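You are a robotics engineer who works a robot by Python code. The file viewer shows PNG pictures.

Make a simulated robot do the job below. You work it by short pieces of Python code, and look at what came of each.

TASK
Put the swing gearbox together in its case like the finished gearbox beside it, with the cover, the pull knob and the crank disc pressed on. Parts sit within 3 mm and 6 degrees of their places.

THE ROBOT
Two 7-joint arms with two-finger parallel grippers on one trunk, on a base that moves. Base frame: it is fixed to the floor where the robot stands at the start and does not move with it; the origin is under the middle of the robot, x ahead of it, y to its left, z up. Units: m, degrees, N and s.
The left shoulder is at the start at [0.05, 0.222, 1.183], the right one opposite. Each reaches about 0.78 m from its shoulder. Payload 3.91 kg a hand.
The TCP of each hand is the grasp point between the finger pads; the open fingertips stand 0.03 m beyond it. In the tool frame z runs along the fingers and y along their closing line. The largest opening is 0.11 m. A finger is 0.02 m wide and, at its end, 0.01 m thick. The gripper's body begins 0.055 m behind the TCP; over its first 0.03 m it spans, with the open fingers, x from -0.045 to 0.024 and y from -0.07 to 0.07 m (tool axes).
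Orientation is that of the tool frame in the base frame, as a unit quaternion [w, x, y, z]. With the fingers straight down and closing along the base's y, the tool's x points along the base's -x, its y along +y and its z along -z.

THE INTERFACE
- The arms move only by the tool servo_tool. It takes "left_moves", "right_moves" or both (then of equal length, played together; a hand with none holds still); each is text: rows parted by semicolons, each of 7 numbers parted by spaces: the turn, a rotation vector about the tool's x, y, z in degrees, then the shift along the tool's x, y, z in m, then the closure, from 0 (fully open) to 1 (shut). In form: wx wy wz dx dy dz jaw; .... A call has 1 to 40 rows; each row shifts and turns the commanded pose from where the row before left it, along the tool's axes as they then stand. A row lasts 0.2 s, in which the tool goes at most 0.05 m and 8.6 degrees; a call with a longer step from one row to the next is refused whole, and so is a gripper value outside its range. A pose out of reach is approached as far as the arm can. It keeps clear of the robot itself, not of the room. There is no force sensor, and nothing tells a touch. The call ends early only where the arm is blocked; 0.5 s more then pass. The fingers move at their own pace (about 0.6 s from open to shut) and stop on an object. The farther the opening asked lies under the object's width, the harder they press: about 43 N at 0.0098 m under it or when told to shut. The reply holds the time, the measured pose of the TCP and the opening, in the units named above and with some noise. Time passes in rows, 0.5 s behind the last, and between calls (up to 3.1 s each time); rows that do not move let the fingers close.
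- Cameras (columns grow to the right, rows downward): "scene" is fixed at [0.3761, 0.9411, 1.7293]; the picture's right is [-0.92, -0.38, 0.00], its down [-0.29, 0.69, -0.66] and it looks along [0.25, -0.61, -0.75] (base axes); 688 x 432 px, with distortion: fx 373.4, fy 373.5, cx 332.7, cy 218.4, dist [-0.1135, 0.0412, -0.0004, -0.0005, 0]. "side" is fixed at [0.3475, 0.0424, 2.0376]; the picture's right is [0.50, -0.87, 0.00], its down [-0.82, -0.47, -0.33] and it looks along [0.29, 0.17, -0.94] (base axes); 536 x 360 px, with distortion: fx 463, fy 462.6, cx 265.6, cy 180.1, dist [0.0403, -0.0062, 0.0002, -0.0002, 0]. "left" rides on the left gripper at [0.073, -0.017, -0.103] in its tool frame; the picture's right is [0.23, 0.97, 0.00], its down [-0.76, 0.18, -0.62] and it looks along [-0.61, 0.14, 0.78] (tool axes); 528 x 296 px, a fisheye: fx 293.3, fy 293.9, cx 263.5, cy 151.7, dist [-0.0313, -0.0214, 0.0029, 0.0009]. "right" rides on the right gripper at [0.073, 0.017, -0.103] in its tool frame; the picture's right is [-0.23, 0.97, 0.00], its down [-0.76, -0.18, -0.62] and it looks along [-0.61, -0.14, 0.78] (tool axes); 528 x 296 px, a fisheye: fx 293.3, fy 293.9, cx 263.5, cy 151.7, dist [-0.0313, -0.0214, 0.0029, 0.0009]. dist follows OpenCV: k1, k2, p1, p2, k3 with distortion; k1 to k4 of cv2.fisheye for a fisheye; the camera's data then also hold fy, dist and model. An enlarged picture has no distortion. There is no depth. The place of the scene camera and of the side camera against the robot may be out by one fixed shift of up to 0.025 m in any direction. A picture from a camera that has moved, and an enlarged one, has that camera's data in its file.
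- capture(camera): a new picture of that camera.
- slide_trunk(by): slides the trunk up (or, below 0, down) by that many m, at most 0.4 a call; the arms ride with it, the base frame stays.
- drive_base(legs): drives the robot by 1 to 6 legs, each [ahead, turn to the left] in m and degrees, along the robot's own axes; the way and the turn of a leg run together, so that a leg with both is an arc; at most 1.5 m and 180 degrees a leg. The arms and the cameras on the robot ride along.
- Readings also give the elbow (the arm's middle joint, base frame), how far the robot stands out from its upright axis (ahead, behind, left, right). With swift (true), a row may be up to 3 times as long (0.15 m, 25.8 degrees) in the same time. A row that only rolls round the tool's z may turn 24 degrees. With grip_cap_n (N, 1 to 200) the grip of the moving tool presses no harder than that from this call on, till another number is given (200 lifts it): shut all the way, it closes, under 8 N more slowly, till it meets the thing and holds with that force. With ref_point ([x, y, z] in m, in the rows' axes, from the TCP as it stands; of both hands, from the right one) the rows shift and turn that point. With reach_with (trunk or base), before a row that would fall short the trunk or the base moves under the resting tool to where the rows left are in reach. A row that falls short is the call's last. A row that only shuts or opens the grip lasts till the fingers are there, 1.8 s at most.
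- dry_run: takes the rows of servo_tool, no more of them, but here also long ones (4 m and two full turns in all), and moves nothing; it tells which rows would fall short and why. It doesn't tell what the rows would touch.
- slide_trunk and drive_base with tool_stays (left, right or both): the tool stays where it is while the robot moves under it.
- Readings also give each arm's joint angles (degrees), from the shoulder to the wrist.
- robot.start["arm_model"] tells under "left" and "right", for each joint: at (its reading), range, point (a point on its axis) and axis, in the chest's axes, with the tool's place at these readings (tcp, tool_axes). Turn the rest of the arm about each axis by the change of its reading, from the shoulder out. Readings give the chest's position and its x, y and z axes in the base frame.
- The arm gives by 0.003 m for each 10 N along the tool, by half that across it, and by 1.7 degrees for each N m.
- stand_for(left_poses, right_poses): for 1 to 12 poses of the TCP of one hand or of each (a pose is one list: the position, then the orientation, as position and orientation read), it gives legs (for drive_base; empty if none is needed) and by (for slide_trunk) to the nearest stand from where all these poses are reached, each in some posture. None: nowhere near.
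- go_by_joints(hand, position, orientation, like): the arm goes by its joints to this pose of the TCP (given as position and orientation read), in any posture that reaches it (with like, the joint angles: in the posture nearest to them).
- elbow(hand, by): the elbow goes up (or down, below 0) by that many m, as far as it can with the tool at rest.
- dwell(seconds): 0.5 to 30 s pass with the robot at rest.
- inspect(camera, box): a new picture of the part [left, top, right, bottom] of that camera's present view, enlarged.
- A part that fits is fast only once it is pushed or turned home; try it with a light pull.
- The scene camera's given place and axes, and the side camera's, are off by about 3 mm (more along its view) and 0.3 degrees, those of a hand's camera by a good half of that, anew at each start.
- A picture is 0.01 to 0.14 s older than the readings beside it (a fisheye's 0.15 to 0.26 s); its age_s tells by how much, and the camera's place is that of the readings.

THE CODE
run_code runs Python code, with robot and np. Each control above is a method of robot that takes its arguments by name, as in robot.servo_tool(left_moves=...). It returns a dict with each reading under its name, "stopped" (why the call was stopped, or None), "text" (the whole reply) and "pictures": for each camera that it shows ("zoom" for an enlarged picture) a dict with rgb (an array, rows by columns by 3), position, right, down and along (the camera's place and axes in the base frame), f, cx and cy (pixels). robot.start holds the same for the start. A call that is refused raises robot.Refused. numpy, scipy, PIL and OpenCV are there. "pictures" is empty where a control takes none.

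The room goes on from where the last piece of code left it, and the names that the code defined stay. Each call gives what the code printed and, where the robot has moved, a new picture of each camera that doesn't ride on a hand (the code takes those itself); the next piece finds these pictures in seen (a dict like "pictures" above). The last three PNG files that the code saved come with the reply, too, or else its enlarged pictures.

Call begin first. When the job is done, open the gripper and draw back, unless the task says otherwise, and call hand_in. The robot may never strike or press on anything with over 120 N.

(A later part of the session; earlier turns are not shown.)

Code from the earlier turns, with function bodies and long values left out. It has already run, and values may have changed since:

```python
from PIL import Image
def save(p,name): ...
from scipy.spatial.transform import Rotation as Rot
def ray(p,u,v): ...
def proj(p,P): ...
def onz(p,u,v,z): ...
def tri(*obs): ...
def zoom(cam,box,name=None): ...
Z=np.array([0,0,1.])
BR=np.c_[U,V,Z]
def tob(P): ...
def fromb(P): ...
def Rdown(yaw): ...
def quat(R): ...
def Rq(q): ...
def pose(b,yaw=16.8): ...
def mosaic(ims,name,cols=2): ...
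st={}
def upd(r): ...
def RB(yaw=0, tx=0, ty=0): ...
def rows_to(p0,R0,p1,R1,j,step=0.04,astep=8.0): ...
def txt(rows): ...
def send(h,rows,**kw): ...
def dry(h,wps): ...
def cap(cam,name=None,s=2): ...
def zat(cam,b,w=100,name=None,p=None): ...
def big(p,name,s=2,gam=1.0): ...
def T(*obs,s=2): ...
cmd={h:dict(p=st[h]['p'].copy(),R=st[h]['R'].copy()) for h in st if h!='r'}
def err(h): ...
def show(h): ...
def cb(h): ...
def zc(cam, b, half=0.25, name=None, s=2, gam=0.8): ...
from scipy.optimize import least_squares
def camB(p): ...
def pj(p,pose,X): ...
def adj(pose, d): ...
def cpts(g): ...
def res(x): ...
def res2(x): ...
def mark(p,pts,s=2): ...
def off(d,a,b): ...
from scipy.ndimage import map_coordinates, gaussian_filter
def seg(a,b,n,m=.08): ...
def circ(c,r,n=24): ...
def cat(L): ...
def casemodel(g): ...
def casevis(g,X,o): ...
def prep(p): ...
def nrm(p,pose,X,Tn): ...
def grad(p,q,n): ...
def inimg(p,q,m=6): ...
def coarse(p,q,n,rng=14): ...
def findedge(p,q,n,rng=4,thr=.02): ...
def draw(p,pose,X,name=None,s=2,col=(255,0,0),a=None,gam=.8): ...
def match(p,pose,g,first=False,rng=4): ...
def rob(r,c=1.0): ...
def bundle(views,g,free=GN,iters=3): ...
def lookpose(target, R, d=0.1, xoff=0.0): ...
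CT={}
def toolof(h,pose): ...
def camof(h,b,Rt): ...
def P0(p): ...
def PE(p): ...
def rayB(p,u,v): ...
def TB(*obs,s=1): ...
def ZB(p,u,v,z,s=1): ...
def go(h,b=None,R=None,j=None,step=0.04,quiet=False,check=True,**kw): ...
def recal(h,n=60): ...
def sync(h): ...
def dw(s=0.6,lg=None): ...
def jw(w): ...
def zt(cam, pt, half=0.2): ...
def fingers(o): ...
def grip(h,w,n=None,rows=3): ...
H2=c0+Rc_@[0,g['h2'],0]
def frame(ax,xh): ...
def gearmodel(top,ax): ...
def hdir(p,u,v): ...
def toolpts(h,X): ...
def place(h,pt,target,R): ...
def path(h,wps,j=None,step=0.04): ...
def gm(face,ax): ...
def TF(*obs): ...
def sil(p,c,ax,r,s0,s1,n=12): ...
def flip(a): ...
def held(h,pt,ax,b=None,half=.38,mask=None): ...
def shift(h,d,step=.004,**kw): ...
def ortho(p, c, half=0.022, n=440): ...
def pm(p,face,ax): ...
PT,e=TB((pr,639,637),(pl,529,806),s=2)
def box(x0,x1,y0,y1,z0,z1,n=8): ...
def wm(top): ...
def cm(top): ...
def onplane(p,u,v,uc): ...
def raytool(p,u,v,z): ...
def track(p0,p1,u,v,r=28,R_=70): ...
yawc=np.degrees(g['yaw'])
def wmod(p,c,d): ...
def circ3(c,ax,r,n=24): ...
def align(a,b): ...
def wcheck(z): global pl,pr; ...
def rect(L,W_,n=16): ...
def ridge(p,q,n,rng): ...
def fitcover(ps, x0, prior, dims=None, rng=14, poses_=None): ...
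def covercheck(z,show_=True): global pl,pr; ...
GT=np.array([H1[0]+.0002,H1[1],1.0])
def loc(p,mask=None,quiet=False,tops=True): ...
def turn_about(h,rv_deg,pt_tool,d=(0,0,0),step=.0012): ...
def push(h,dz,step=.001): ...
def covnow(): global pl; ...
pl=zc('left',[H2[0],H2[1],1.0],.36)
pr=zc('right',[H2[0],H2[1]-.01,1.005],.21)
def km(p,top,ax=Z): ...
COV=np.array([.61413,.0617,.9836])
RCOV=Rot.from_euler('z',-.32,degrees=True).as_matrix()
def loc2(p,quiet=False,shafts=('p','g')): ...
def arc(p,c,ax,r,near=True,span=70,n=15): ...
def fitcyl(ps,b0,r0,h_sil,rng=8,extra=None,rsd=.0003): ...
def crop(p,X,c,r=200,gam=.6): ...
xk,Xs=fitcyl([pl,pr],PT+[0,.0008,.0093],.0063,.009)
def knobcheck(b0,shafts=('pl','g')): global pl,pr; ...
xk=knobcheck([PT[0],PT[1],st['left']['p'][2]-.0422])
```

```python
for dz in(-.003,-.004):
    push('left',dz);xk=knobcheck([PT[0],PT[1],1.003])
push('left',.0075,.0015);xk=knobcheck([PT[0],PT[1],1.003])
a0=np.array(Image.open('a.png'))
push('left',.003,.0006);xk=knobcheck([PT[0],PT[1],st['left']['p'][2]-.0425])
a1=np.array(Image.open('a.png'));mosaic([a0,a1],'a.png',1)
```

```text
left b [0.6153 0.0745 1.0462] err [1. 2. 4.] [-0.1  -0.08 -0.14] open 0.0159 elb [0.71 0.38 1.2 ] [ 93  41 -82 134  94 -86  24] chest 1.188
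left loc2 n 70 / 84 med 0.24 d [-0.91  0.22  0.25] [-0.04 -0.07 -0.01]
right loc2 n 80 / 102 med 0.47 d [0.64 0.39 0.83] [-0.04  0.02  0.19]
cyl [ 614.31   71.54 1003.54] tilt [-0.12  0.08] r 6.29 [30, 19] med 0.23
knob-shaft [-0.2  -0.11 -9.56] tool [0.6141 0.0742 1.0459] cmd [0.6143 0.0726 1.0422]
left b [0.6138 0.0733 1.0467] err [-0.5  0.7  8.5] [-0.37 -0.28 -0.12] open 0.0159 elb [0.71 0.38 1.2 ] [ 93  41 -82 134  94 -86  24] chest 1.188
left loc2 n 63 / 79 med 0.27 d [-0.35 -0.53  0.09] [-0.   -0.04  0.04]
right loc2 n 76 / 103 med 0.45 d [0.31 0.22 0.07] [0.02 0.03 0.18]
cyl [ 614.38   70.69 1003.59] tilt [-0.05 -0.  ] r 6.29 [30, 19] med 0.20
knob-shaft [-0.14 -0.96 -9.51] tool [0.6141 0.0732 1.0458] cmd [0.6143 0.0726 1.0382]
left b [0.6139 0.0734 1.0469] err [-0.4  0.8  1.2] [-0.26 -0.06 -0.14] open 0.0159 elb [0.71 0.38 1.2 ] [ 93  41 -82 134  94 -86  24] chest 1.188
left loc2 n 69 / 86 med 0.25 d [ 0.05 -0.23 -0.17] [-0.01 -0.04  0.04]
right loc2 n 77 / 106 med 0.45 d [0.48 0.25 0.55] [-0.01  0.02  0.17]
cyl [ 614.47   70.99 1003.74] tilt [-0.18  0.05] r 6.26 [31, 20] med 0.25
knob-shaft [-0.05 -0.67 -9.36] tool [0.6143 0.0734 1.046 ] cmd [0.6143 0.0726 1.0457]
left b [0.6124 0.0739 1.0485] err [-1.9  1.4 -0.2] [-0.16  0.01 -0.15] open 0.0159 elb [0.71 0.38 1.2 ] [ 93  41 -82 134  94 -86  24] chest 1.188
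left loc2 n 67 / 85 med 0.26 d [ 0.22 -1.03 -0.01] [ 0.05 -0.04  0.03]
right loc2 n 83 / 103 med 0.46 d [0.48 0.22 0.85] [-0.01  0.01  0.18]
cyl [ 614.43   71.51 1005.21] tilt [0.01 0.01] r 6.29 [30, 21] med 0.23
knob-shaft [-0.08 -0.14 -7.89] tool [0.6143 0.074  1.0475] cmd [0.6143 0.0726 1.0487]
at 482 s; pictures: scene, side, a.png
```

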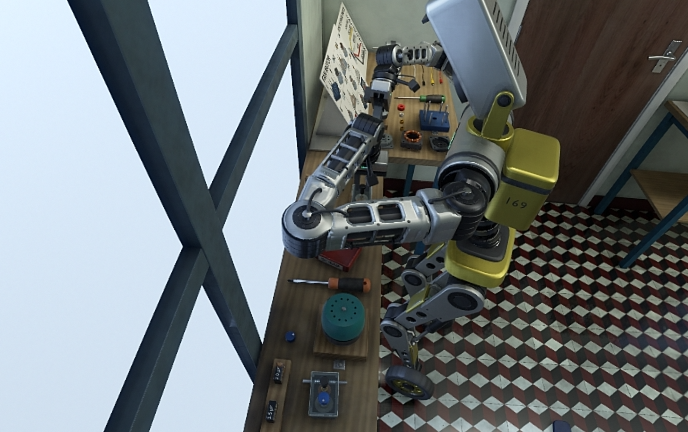

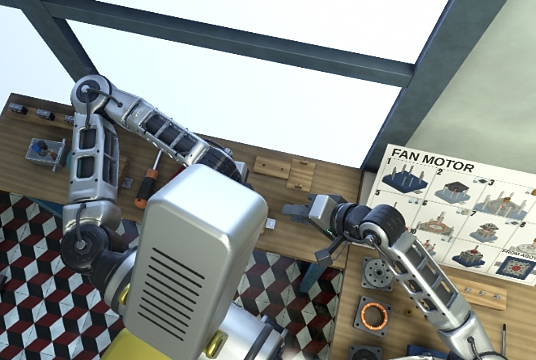

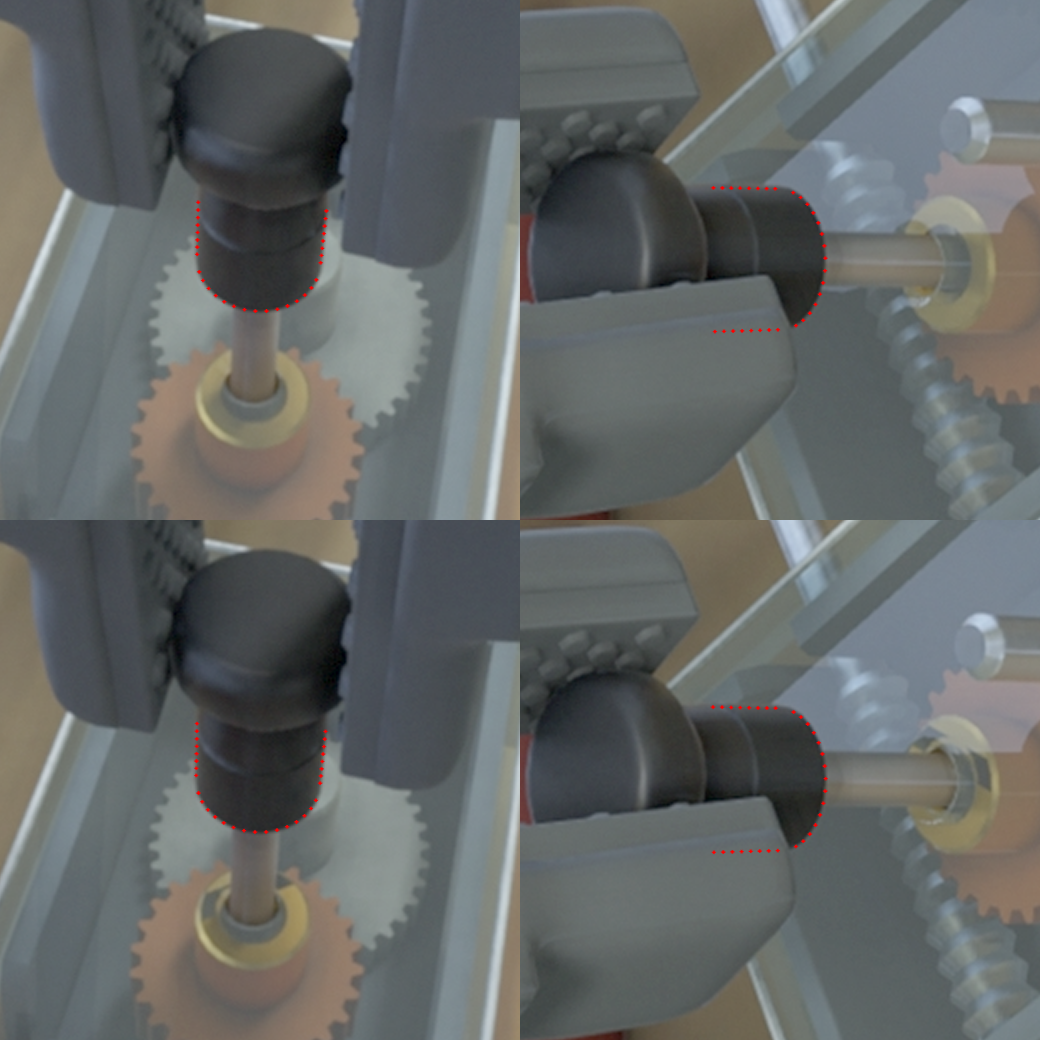

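```python
push('left',-.005,.001);push('left',.001,.001)
grip('left',.028,None,4);dw()
shift('left',[0,.004,.03],step=.006);dw()
xk=knobcheck([PT[0],PT[1],1.0035])
go('left',[.64,.14,1.12],RB(-90))
```

```text
left b [0.6147 0.0741 1.0465] err [0.4 1.5 2.8] [-0.19 -0.15 -0.14] open 0.0159 elb [0.71 0.38 1.2 ] [ 92  41 -82 134  94 -86  23] chest 1.189
left b [0.6148 0.074  1.0465] err [0.5 1.4 1.8] [-0.26 -0.06 -0.14] open 0.0159 elb [0.71 0.38 1.2 ] [ 93  41 -82 134  94 -86  23] chest 1.189
left opening 0.0282
left b [0.6146 0.0777 1.0736] err [ 0.3  1.1 -1.1] [-0.26 -0.06 -0.14] open 0.0282 elb [0.71 0.38 1.21] [ 96  41 -78 134 100 -89  23] chest 1.189
left loc2 n 82 / 91 med 0.25 d [ 0.33 -1.16 -0.53] [ 0.06 -0.04  0.06]
right loc2 n 90 / 106 med 0.35 d [0.39 0.3  0.57] [0.   0.04 0.16]
cyl [ 614.59   71.6  1003.83] tilt [-0.05  0.02] r 6.27 [31, 31] med 0.22
knob-shaft [ 0.08 -0.06 -9.27] tool [0.6145 0.0785 1.0742] cmd [0.6143 0.0766 1.0747]
left b [0.6392 0.1421 1.1198] err [-0.8  2.1 -0.2] [-0.25 -0.04 -0.22] open 0.0282 elb [0.69 0.42 1.24] [ 102   49  -74  130  112 -103   14] chest 1.189
at 489 s; pictures: scene, side, a.png
```

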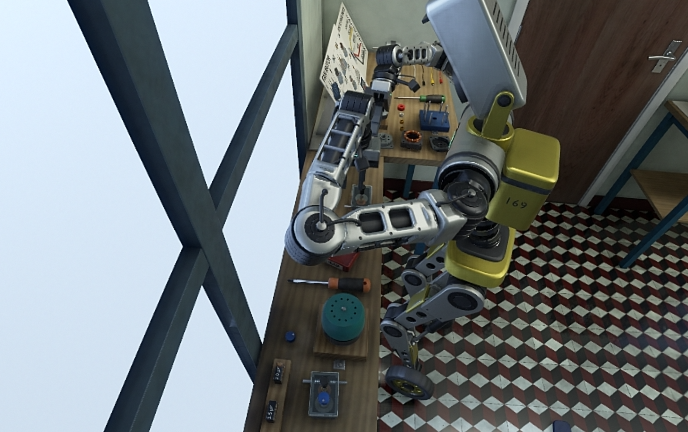

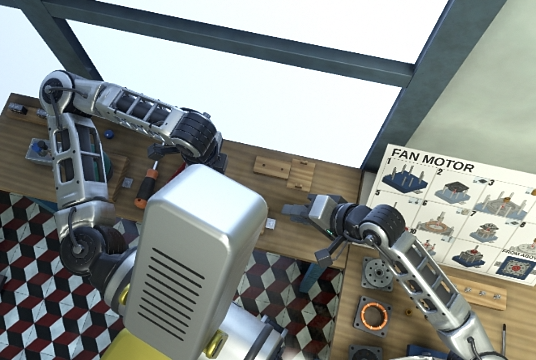

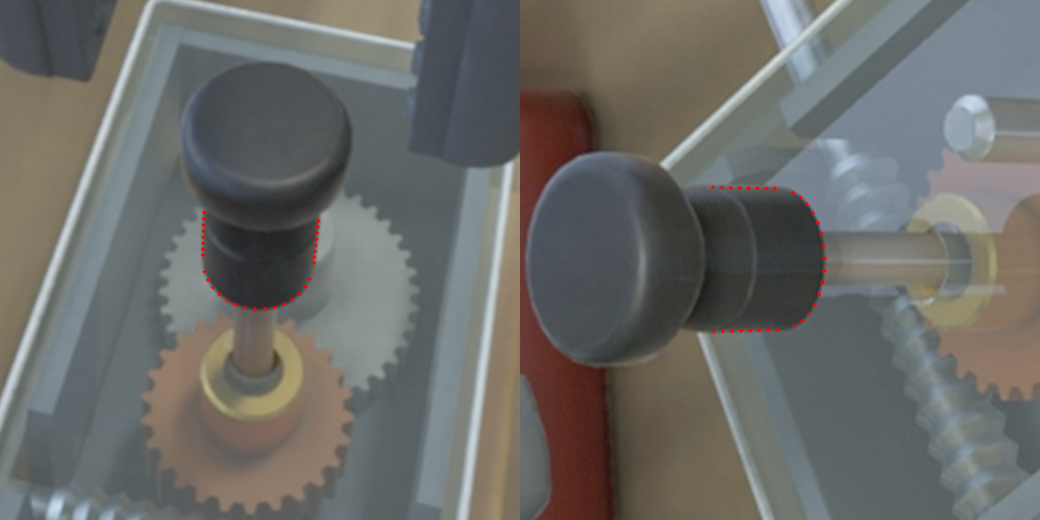

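```python
recal('left',8)
DS=np.array([.7496,.4643,.9325]);Rd=RB(-35)
go('left',[.72,.32,1.13],Rd,j=jw(.034));go('left',[DS[0],DS[1],1.10]);dw(lg='left')
go('left',[DS[0],DS[1],1.01],step=.015);dw(lg='left')
p=zt('left',[0,0,.06],.3)
a=draw(p,CT['left'],fingers(st['left']['o']));draw(p,PE(p),circ(DS,.0105,40)[0],'a.png',a=a,col=(0,255,0))
zoom('side',[55,95,175,195],'b.png');zoom('scene',[255,270,375,380],'c.png')
```

```text
left recal 8 [-0.48  1.6  -0.44] [-0.08 -0.06 -0.15] rms [1.   0.79 0.93 0.56 0.88 0.51]
left b [0.7197 0.3211 1.1304] err [-0.3  1.1  0.4] [-0.1   0.05  0.25] open 0.034 elb [0.58 0.55 1.2 ] [ 100   82  -73  121  106 -112   27] chest 1.189
left b [0.7496 0.465  1.0996] err [-0.   0.7 -0.4] [0.   0.   0.25] open 0.034 elb [0.5  0.58 1.19] [  94   99  -74  107   96 -110   -6] chest 1.185
left b [0.7497 0.4661 1.0089] err [ 0.1  1.8 -1.1] [ 0.1  -0.05  0.25] open 0.034 elb [0.49 0.58 1.19] [ 86 102 -84 110  92 -92  -7] chest 1.185
at 495 s; pictures: scene, side, a.png, b.png, c.png
```

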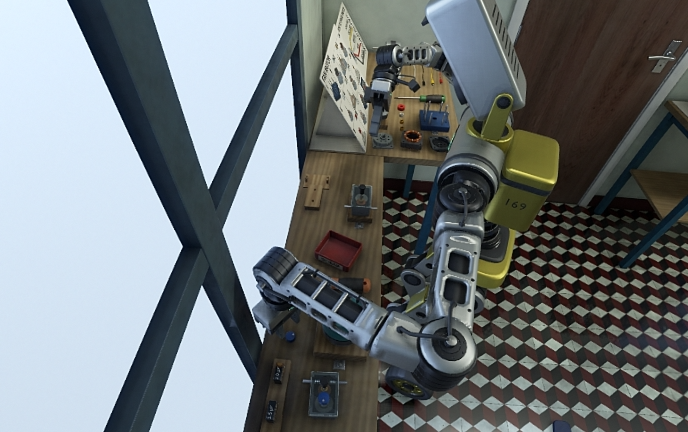

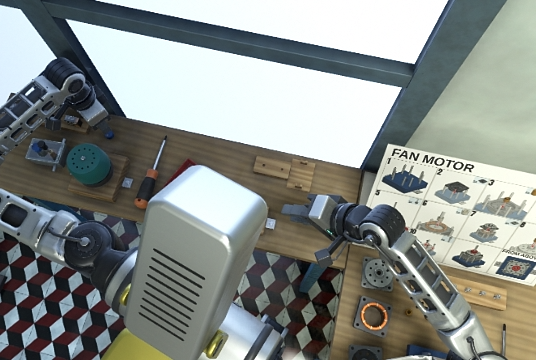

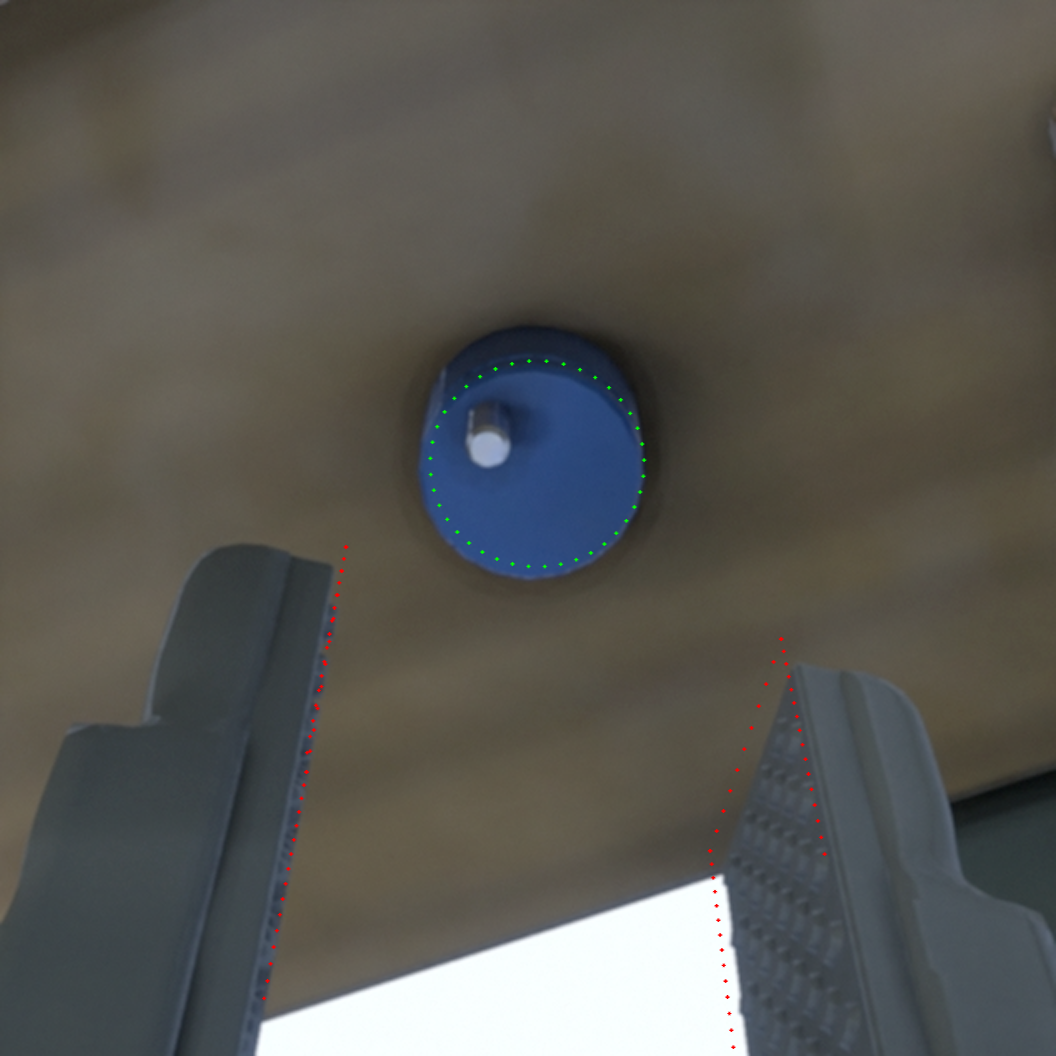

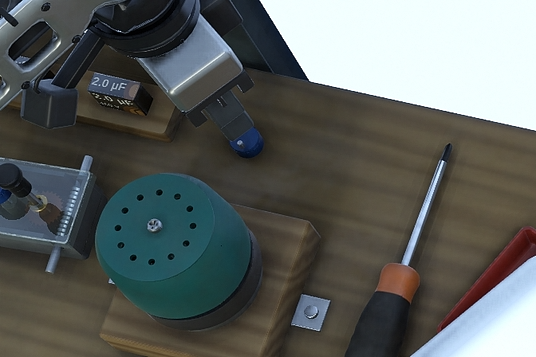

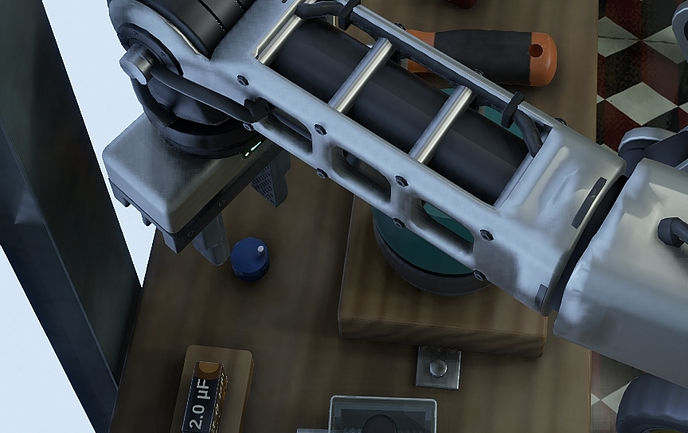

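```python
DS=ZB(p,532,474,.9335,2);pin=ZB(p,488,448,.941,2);print(DS,pin,np.degrees(np.arctan2(*(pin-DS)[1::-1])))
go('left',[DS[0],DS[1],.97],step=.008);go('left',[DS[0],DS[1],.9545],step=.004);dw(lg='left')
pa=zt('left',[0,0,.022],.18)
grip('left',0,35,6);dw()
pb=zt('left',[0,0,.022],.18)
shift('left',[0,0,.02],step=.004);dw(1.0)
pc=zt('left',[0,0,.022],.18);print(st['left']['o'])
mosaic([pa,pb,draw(pc,CT['left'],circ((0,0,.0205),.0108,30)[0],s=1)],'a.png',3)
```

```text
[0.7497 0.4637 0.9335] [0.7429 0.4621 0.941 ] -166.63513011190253
left b [0.7479 0.4642 0.9689] err [-1.8  0.4 -1.1] [0.   0.   0.01] open 0.034 elb [0.49 0.58 1.19] [ 82 102 -88 110  90 -84  -7] chest 1.185
left b [0.7491 0.4639 0.9553] err [-0.5  0.1  0.8] [-0.05 -0.1   0.25] open 0.034 elb [0.49 0.58 1.19] [ 80 102 -90 110  89 -80  -7] chest 1.185
left opening 0.0207
left b [0.7479 0.4634 0.9736] err [-1.8 -0.3 -0.9] [-0.1  -0.21  0.25] open 0.0207 elb [0.49 0.58 1.19] [ 81 102 -87 111  90 -84  -7] chest 1.185
0.0207
at 503 s; pictures: scene, side, a.png
```

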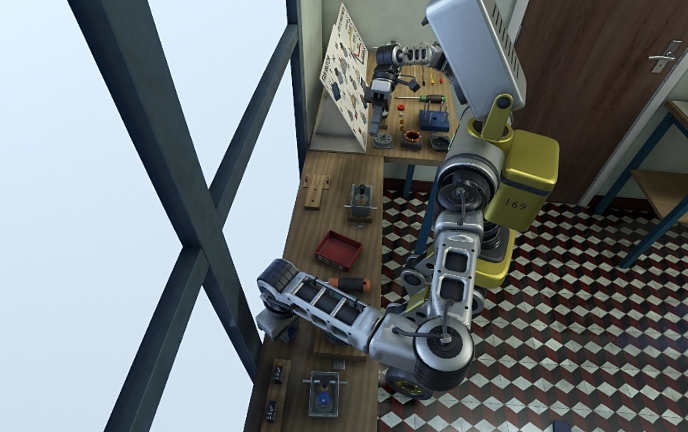

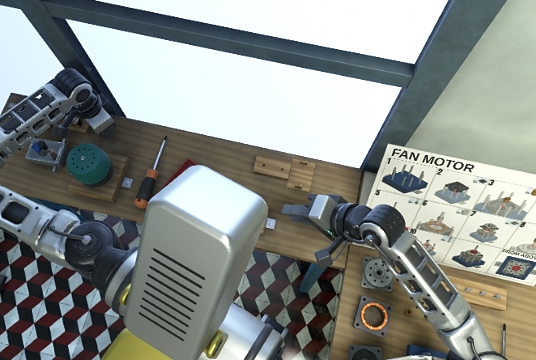

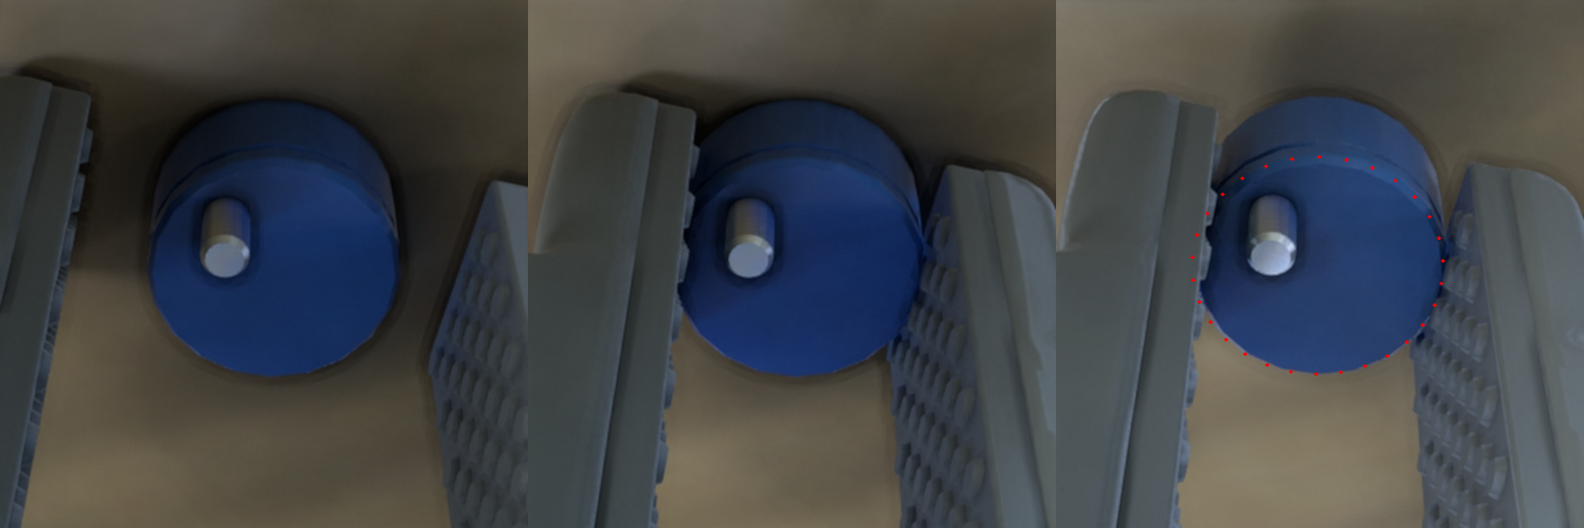

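```python
go('right',[.55,-.12,1.17],RB(0));go('right',[.46,-.17,1.17])
go('left',[DS[0],DS[1],1.04],step=.008);go('left',[.73,.36,1.04],step=.008);go('left',[.71,.15,1.03],RB(-10),step=.008);print(st['left']['o'])
D2=np.array([.665,-.065])
go('left',[.70,-.01,1.03],RB(20),step=.008);go('left',[D2[0],D2[1],1.01],step=.008);go('left',[D2[0],D2[1],.962],step=.006);go('left',[D2[0],D2[1],.9538],step=.002);dw(lg='left')
grip('left',.034,None,4);dw()
go('left',[D2[0],D2[1],1.0],step=.008)
go('left',[D2[0],D2[1],1.02],RB(-112));dw(lg='left')
p=zt('left',[0,0,.07],.25)
a=draw(p,CT['left'],fingers(st['left']['o']));draw(p,PE(p),circ([*D2,.9335],.0108,40)[0],'a.png',a=a,col=(0,255,0))
```

```text
right b [ 0.5514 -0.1196  1.1701] err [1.4 0.4 0.1] [-0.1   0.13 -0.12] open 0.0199 elb [ 0.43 -0.37  1.28] [ 112   39  -76  120  -60  105 -112] chest 1.185
right b [ 0.4599 -0.171   1.1705] err [-0.1 -1.   0.5] [ 0.13  0.1  -0.  ] open 0.0199 elb [ 0.33 -0.41  1.27] [ 117   60  -72  136  -49  106 -115] chest 1.185
left b [0.7491 0.4639 1.0394] err [-0.5  0.1 -0.6] [-0.05 -0.1   0.25] open 0.0207 elb [0.49 0.58 1.19] [ 86 102 -78 110  94 -97  -7] chest 1.184
left b [0.7292 0.3599 1.04  ] err [-0.8 -0.1  0. ] [0.   0.   0.03] open 0.0207 elb [0.53 0.57 1.19] [ 84  93 -75 123  95 -97  16] chest 1.184
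left b [0.711  0.1504 1.0273] err [ 1.   0.4 -2.7] [0.14 0.08 0.08] open 0.0207 elb [0.68 0.44 1.19] [ 89  53 -82 122  93 -96  79] chest 1.188
0.0207
left b [ 0.7026 -0.0114  1.0276] err [ 2.6 -1.4 -2.4] [-0.12  0.23  0.29] open 0.0207 elb [0.73 0.28 1.19] [ 90  21 -84 100  91 -96 119] chest 1.188
left b [ 0.6674 -0.0659  1.0086] err [ 2.4 -0.9 -1.4] [-0.12  0.23  0.29] open 0.0207 elb [0.72 0.22 1.17] [ 88  10 -86  94  88 -94 124] chest 1.188
left b [ 0.6665 -0.0653  0.9617] err [ 1.5 -0.3 -0.3] [-0.12  0.23  0.29] open 0.0207 elb [0.72 0.22 1.15] [ 83  10 -89  94  83 -90 124] chest 1.188
left b [ 0.6672 -0.065   0.9532] err [ 2.2 -0.  -0.6] [-0.12  0.23  0.29] open 0.0207 elb [0.71 0.22 1.15] [ 82  10 -90  94  82 -89 124] chest 1.189
left opening 0.0337
left b [ 0.6665 -0.0647  1.0002] err [1.5 0.3 0.2] [-0.12  0.11  0.29] open 0.0337 elb [0.72 0.22 1.17] [ 86  10 -86  94  86 -94 124] chest 1.188
left b [ 0.6677 -0.0661  1.0195] err [ 2.7 -1.1 -0.5] [-0.05  0.1   0.26] open 0.0337 elb [0.72 0.22 1.18] [ 88  10 -85  94  88 -95  -8] chest 1.193
at 536 s; pictures: scene, side, a.png
```

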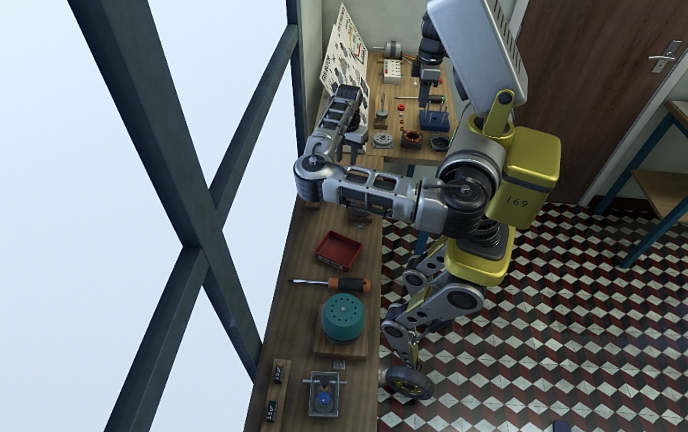

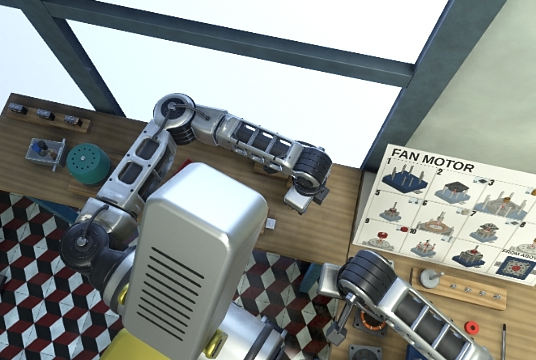

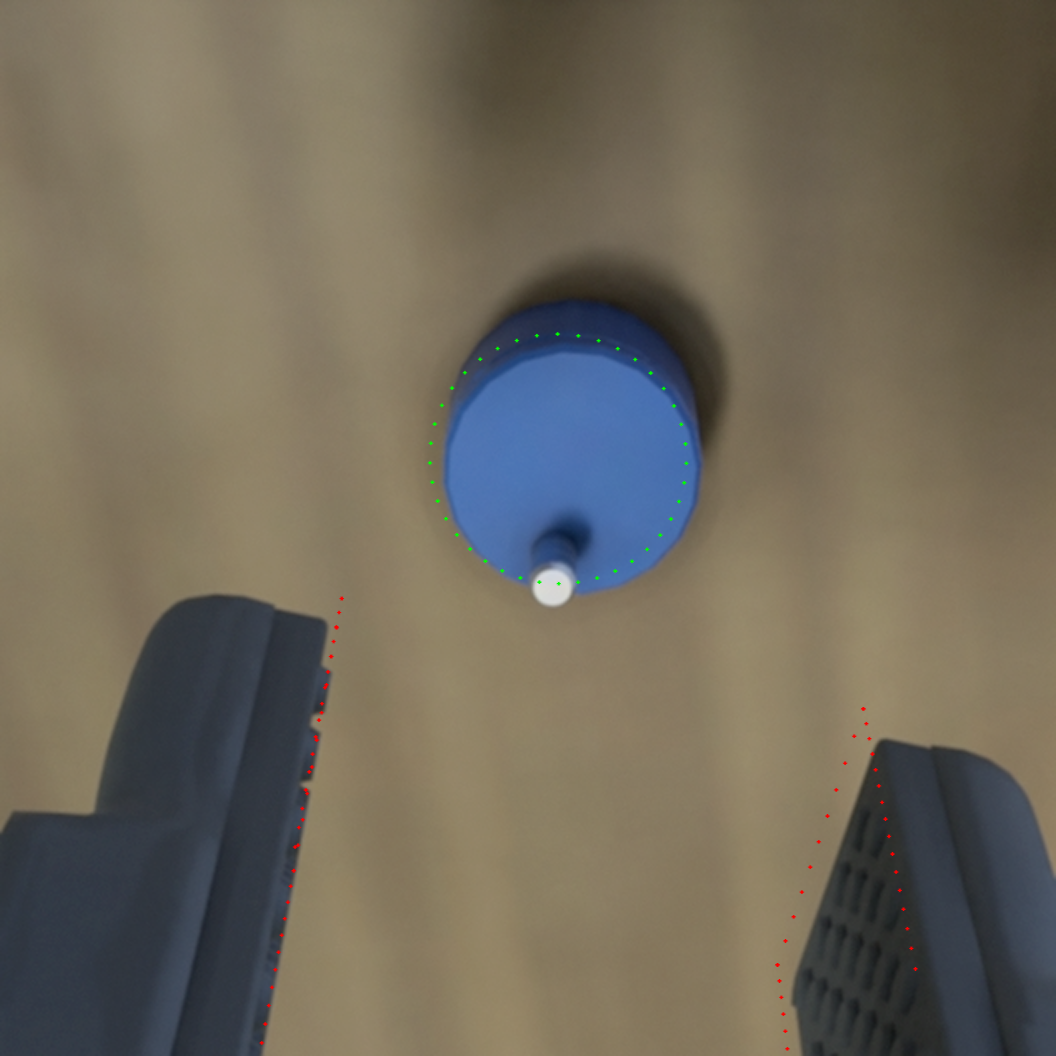

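```python
dc=raytool(p,572/2-.5,471/2-.5,.086);dp=raytool(p,552.5/2-.5,587/2-.5,.0785);print(dc*1000,dp*1000,np.degrees(np.arctan2(*(dp-dc)[1::-1])))
Rb=BR.T@cmd['left']['R'];P=cb('left')+Rb@[dc[0],dc[1],0]
go('left',[P[0],P[1],.965],step=.008);go('left',[P[0],P[1],.9555],step=.003);dw(lg='left')
grip('left',0,40,6);dw()
shift('left',[0,0,.02],step=.004);dw()
pc=zt('left',[0,0,.022],.18);print(st['left']['o'])
recal('left',5)
go('left',[.66,-.04,1.045],RB(-90+yawc),step=.008);go('left',[GT[0],GT[1]-.02,1.045],step=.008);go('left',[GT[0],GT[1],1.045],step=.005);dw(lg='left');print(st['left']['o'])
Ro3=RB(-10,-48,0);bo4=lookpose([.614,.048,1.005],Ro3,.18,0)
go('right',[.55,-.13,1.16],RB(0));go('right',bo4,Ro3);dw(lg='right')
pl=zc('left',[.614,.055,1.0],.36);pr=zc('right',[.614,.055,1.0],.21)
loc2(pl,shafts=('pl',));loc2(pr,shafts=('pl','g'))
def dm(p,b,ax=Z): return np.vstack([cat([circ3(b,ax,.0108,30),circ3(b+ax*.0117,ax,.0108,30),circ(GT,.002,12)])[0]])
for q,n in[(pl,'a.png'),(pr,'b.png')]:
    Image.fromarray(flip(draw(q,PE(q),dm(q,np.array([GT[0],GT[1],1.0115])),gam=.7))).save(n)
```

```text
[-0.7409 -0.018  86.    ] [-7.9399 -0.0328 78.5   ] -179.8827146207701
left b [ 0.6658 -0.0646  0.9642] err [ 1.1  1.1 -0.8] [0.05 0.15 0.26] open 0.0337 elb [0.72 0.22 1.15] [ 83  10 -88  94  83 -91  -8] chest 1.187
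left b [ 0.6672 -0.065   0.954 ] err [ 2.5  0.7 -1.5] [0.05 0.15 0.26] open 0.0337 elb [0.71 0.22 1.14] [ 82  10 -89  94  82 -90  -8] chest 1.187
left opening 0.0207
left b [ 0.6669 -0.0643  0.9741] err [ 2.2  1.4 -1.4] [0.   0.   0.26] open 0.0207 elb [0.71 0.22 1.16] [ 84  10 -87  94  84 -92  -8] chest 1.187
0.0207
left recal 5 [ 1.28  0.18 -0.53] [0.04 0.07 0.28] rms [0.34 1.06 0.89 0.72 0.75 0.14]
left b [ 0.6594 -0.0408  1.0442] err [-0.6 -0.8 -0.8] [ 0.07 -0.09  0.17] open 0.0207 elb [0.72 0.24 1.19] [ 90  14 -81 100  91 -99  16] chest 1.190
left b [0.6142 0.0256 1.0449] err [-0.1 -2.1 -0.1] [ 0.07 -0.09  0.17] open 0.0207 elb [0.73 0.29 1.19] [  88   23  -79  120   94 -100   27] chest 1.190
left b [0.6141 0.0484 1.0447] err [-0.2  0.7 -0.3] [0.   0.   0.17] open 0.0207 elb [0.72 0.31 1.19] [  88   27  -78  124   94 -100   27] chest 1.190
0.0207
right b [ 0.5514 -0.1296  1.1595] err [ 1.4  0.4 -0.5] [ 0.15  0.21 -0.12] open 0.0199 elb [ 0.42 -0.37  1.28] [ 112   42  -79  122  -62  102 -115] chest 1.190
right b [ 0.5927 -0.0856  1.1252] err [ 1.9 -1.8 -0.2] [0.08 0.35 0.01] open 0.0199 elb [ 0.36 -0.41  1.18] [  85   57  -71  123  -57   64 -126] chest 1.190
left loc2 n 46 / 53 med 0.24 d [-0.6  -0.61  1.25] [ 0.02 -0.04 -0.02]
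right loc2 n 59 / 76 med 0.26 d [0.3  0.32 0.43] [-0.01 -0.    0.09]
at 554 s; pictures: scene, side, a.png, b.png
```

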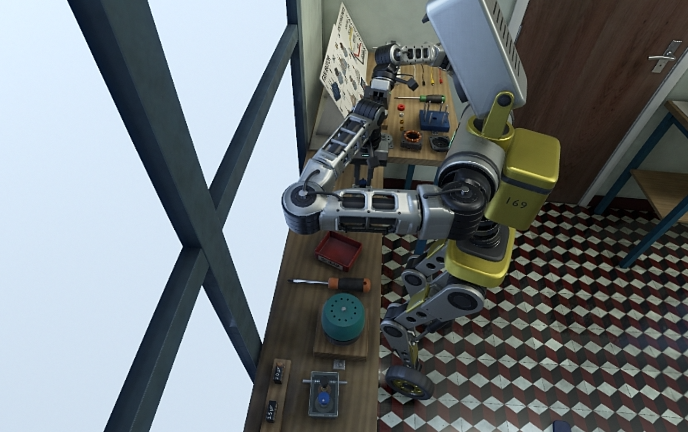

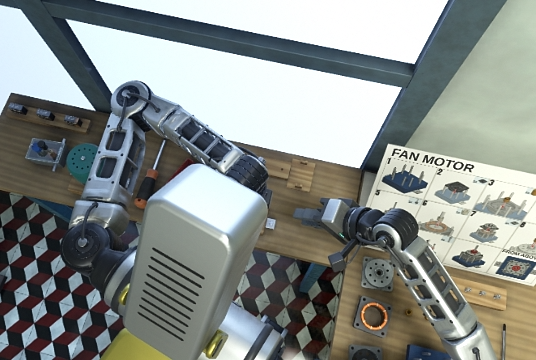

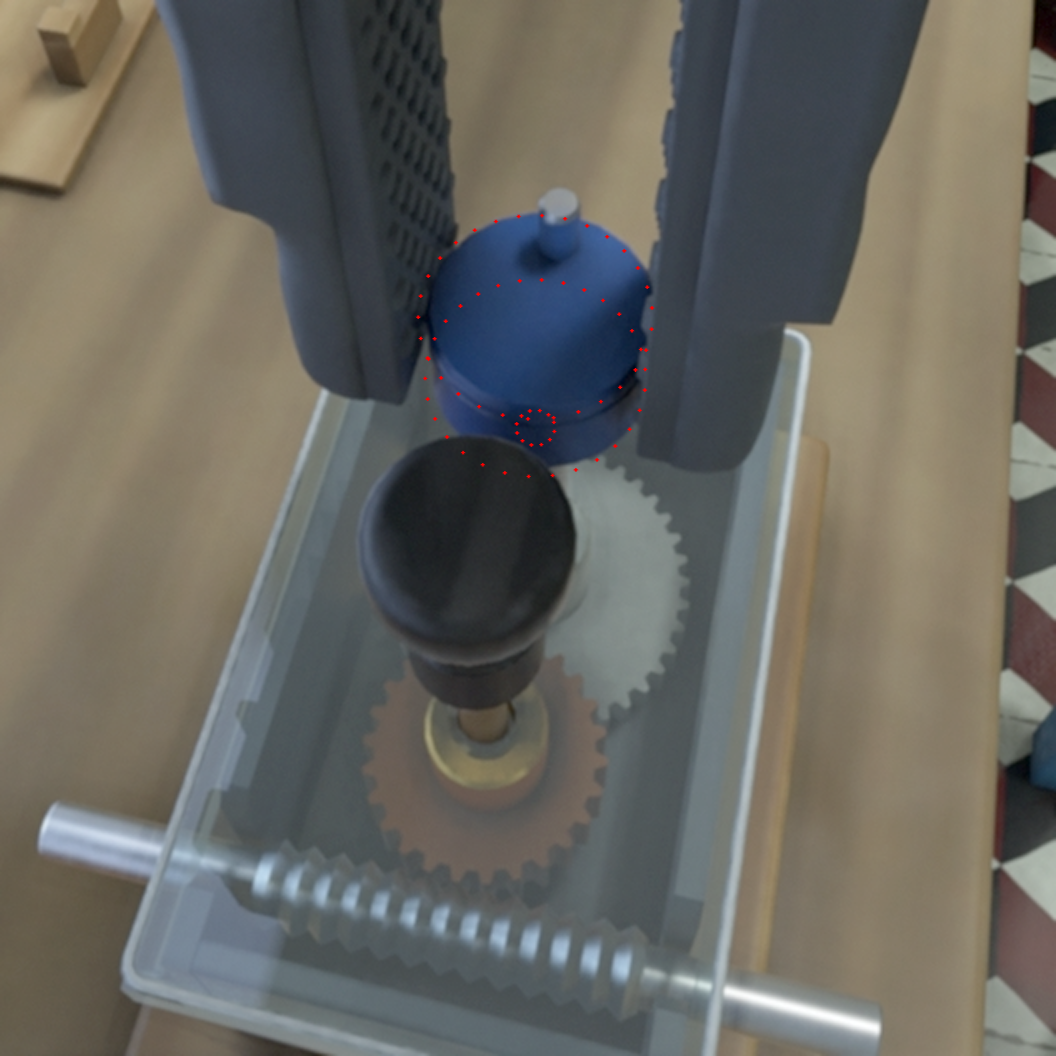

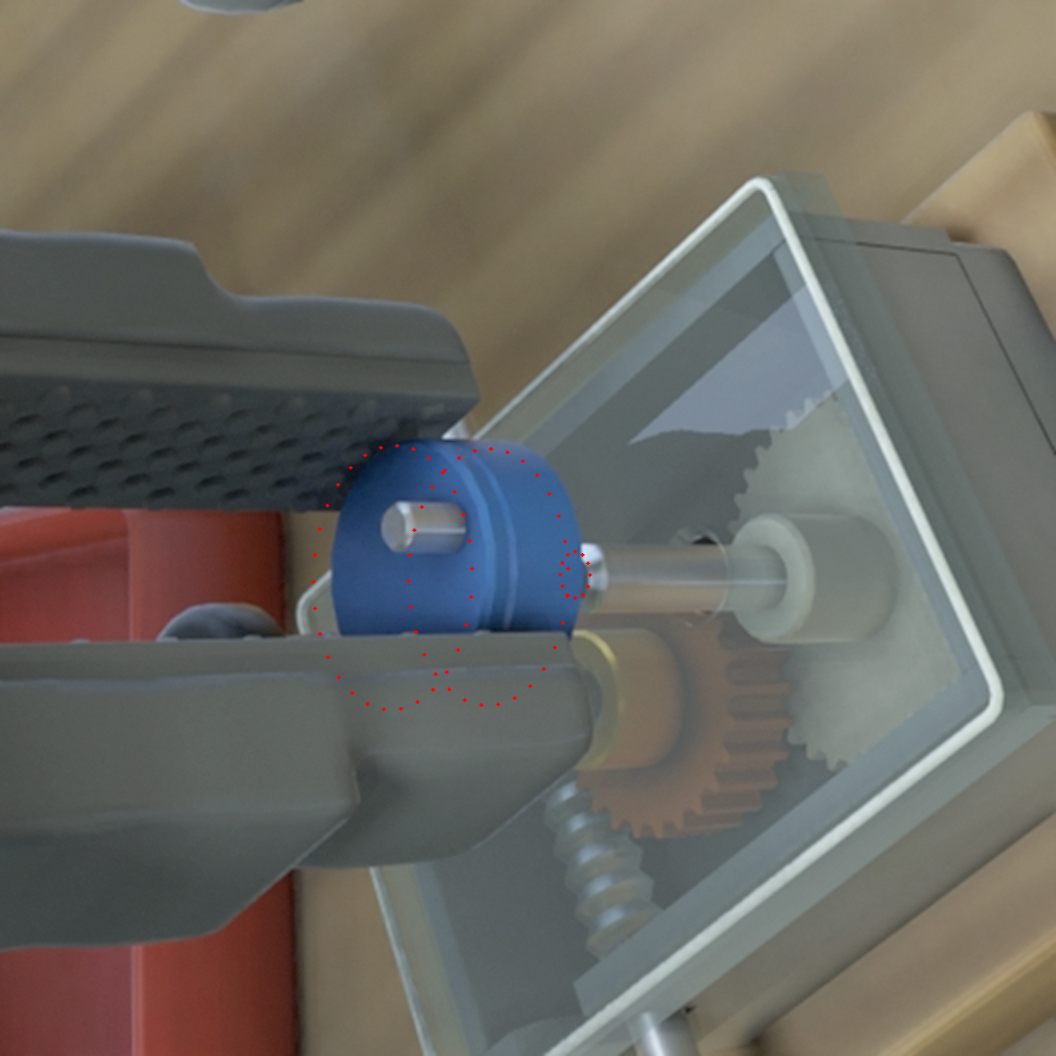

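```python
def fitdisc(ps,b0,H0=.011,rng=9,hs=.002):
    x0=np.r_[b0,H0,.0108];x=x0.copy()
    def mod(p,x): return cat([arc(p,x[:3],Z,x[4],True,60,20),arc(p,x[:3]+Z*x[3],Z,x[4]-.0003,False,50,20)])
    for it in range(3):
        M=[]
        for p in ps:
            if 'blue' not in p:
                I=p['rgb'].astype(float);bl=(I[...,2]-I[...,0])/(I[...,2]+I[...,0]+10);p['blue']=dict(rgb=p['rgb'],lg=np.repeat(gaussian_filter(np.clip(bl,0,.3),1)[...,None],3,2)*2)
            X,Tn=mod(p,x);q,n=nrm(p,PE(p),X,Tn);e,ok=findedge(p['blue'],q,n,rng if it==0 else 3,.08);M.append((np.where(ok)[0],e[ok],n[ok]))
        f=lambda x:np.concatenate([(x-x0)/[.003,.003,.003,hs,.0003]]+[rob(((pj(p,PE(p),mod(p,x)[0][i])-e)*n).sum(1),.7) for p,(i,e,n) in zip(ps,M)])
        s=least_squares(f,x,x_scale=1e-3);x=s.x
    print('disc',(x*1000).round(2),[len(m_[0]) for m_ in M],'med %.2f'%np.median(abs(s.fun[5:])))
    return x,[mod(p,x)[0] for p in ps]
pinX,e=TF((pl,558,204),(pr,397,527));print('pin',pinX,e)
xd,Xs=fitdisc([pl,pr],GT+[0,-.0012,.0108]);print((xd[:3]-GT)*1000,(pinX-xd[:3])*1000)
mosaic([crop(p,np.vstack([X,circ(GT,.002,12)[0]]),xd[:3],220) for p,X in zip((pl,pr),Xs)],'a.png')
```

```text
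pin [0.614  0.0393 1.029 ] [0.01, 0.01]
disc [ 614.05   46.44 1010.42   12.05   10.73] [31, 29] med 0.44
[-0.2364 -1.2758 10.4246] [-0.0475 -7.0942 18.6214]
at 554 s; pictures: a.png
```

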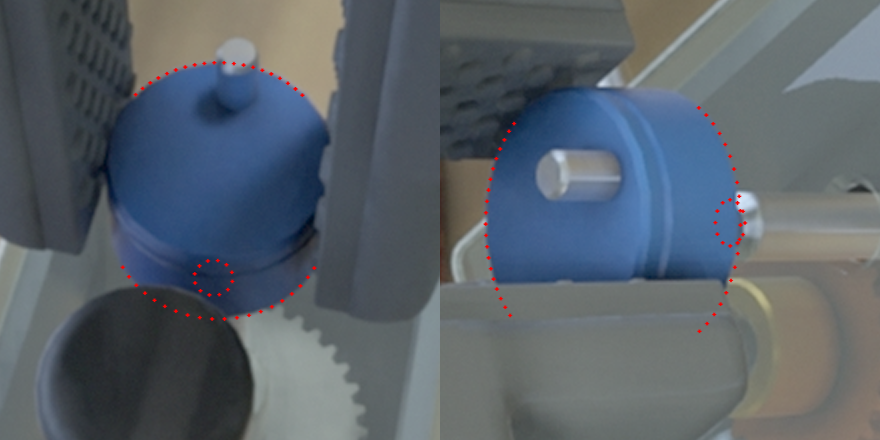

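```python
def disccheck(b0):
    global pl,pr
    dw();pl=zc('left',[.614,.055,.995],.36);pr=zc('right',[.614,.055,.998],.21)
    if abs(err('left')[0][2])>2: pl['cmd']['left']=dict(p=st['left']['p'],R=st['left']['R'])
    loc2(pl,shafts=('pl',));loc2(pr,shafts=('pl',))
    xd,Xs=fitdisc([pl,pr],b0,.012,7,.0002);print('disc-shaft',((xd[:3]-GT)*1000).round(2),'tool',toolof('left',pl['pose'])[0],'cmd',cb('left'))
    mosaic([crop(p,X,xd[:3],260) for p,X in zip((pl,pr),Xs)],'a.png');return xd
shift('left',[.0002,.0012,-.0088],step=.002)
xd=disccheck(GT+[0,0,.0016])
```

```text
left b [0.615  0.0482 1.034 ] err [ 0.5 -0.7 -2.2] [ 0.07 -0.09  0.17] open 0.0207 elb [0.72 0.31 1.18] [ 87  28 -79 125  93 -99  27] chest 1.190
left loc2 n 43 / 53 med 0.27 d [-0.33 -0.32  0.4 ] [ 0.01 -0.04  0.  ]
right loc2 n 60 / 67 med 0.28 d [0.21 0.2  0.77] [0.   0.   0.04]
disc [ 614.22   47.81 1000.93   12.05   10.71] [25, 29] med 0.46
disc-shaft [-0.07  0.1   0.93] tool [0.6138 0.0479 1.0339] cmd [0.6145 0.0489 1.0362]
at 556 s; pictures: scene, side, a.png
```

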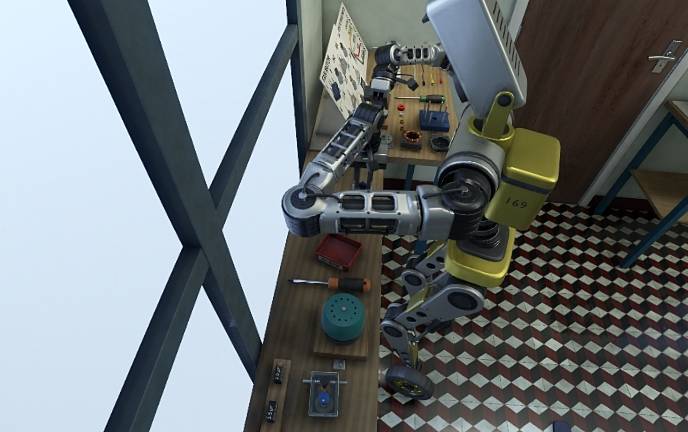

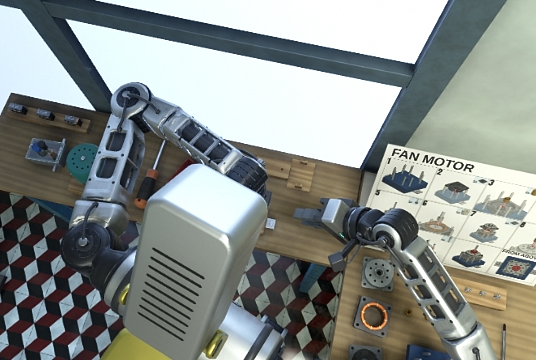

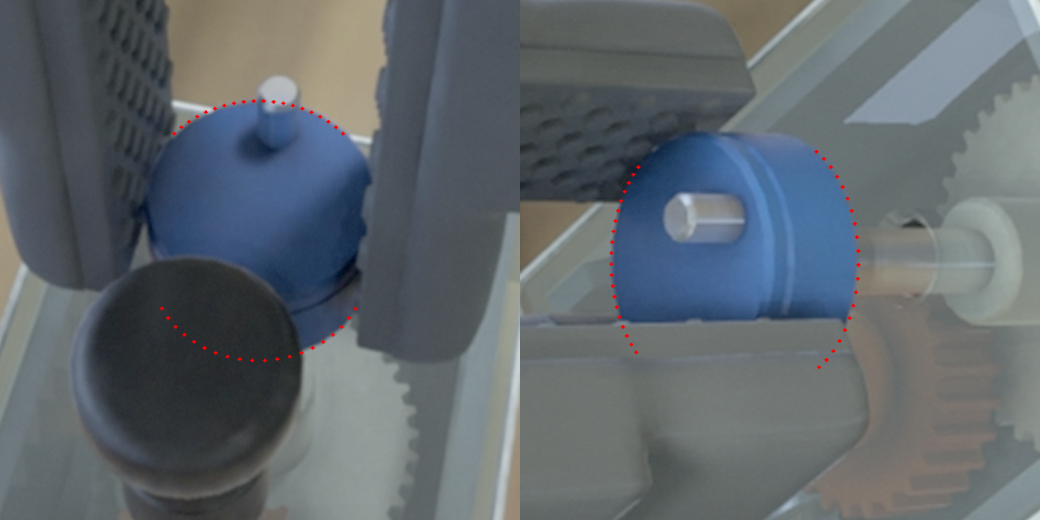

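```python
push('left',-.005);xd=disccheck(GT+[0,0,-.004])
push('left',-.005);xd=disccheck([GT[0],GT[1],max(.991,st['left']['p'][2]-.033)])
```

```text
left b [0.6137 0.0477 1.0289] err [-0.8 -1.2 -2.3] [ 0.07 -0.09  0.17] open 0.0207 elb [0.73 0.31 1.18] [ 86  28 -80 125  92 -99  27] chest 1.190
left loc2 n 44 / 55 med 0.26 d [-0.36  0.26  0.17] [-0.02 -0.02  0.01]
right loc2 n 59 / 67 med 0.28 d [0.19 0.22 0.72] [-0.    0.01  0.03]
disc [614.3   47.56 996.73  12.05  10.74] [24, 30] med 0.44
disc-shaft [ 0.01 -0.15 -3.27] tool [0.6138 0.0476 1.0297] cmd [0.6145 0.0489 1.0312]
left b [0.6135 0.0473 1.0249] err [-1.  -1.6 -1.3] [ 0.07 -0.09  0.17] open 0.0207 elb [0.73 0.31 1.17] [ 86  28 -80 125  91 -98  27] chest 1.190
left loc2 n 46 / 50 med 0.41 d [-1.17 -0.06  1.03] [-0.04 -0.07 -0.06]
right loc2 n 55 / 66 med 0.27 d [0.24 0.08 0.91] [-0.01 -0.    0.03]
disc [614.12  47.43 991.59  12.02  10.74] [23, 29] med 0.26
disc-shaft [-0.17 -0.28 -8.41] tool [0.6138 0.0478 1.0248] cmd [0.6145 0.0489 1.0262]
at 560 s; pictures: scene, side, a.png
```

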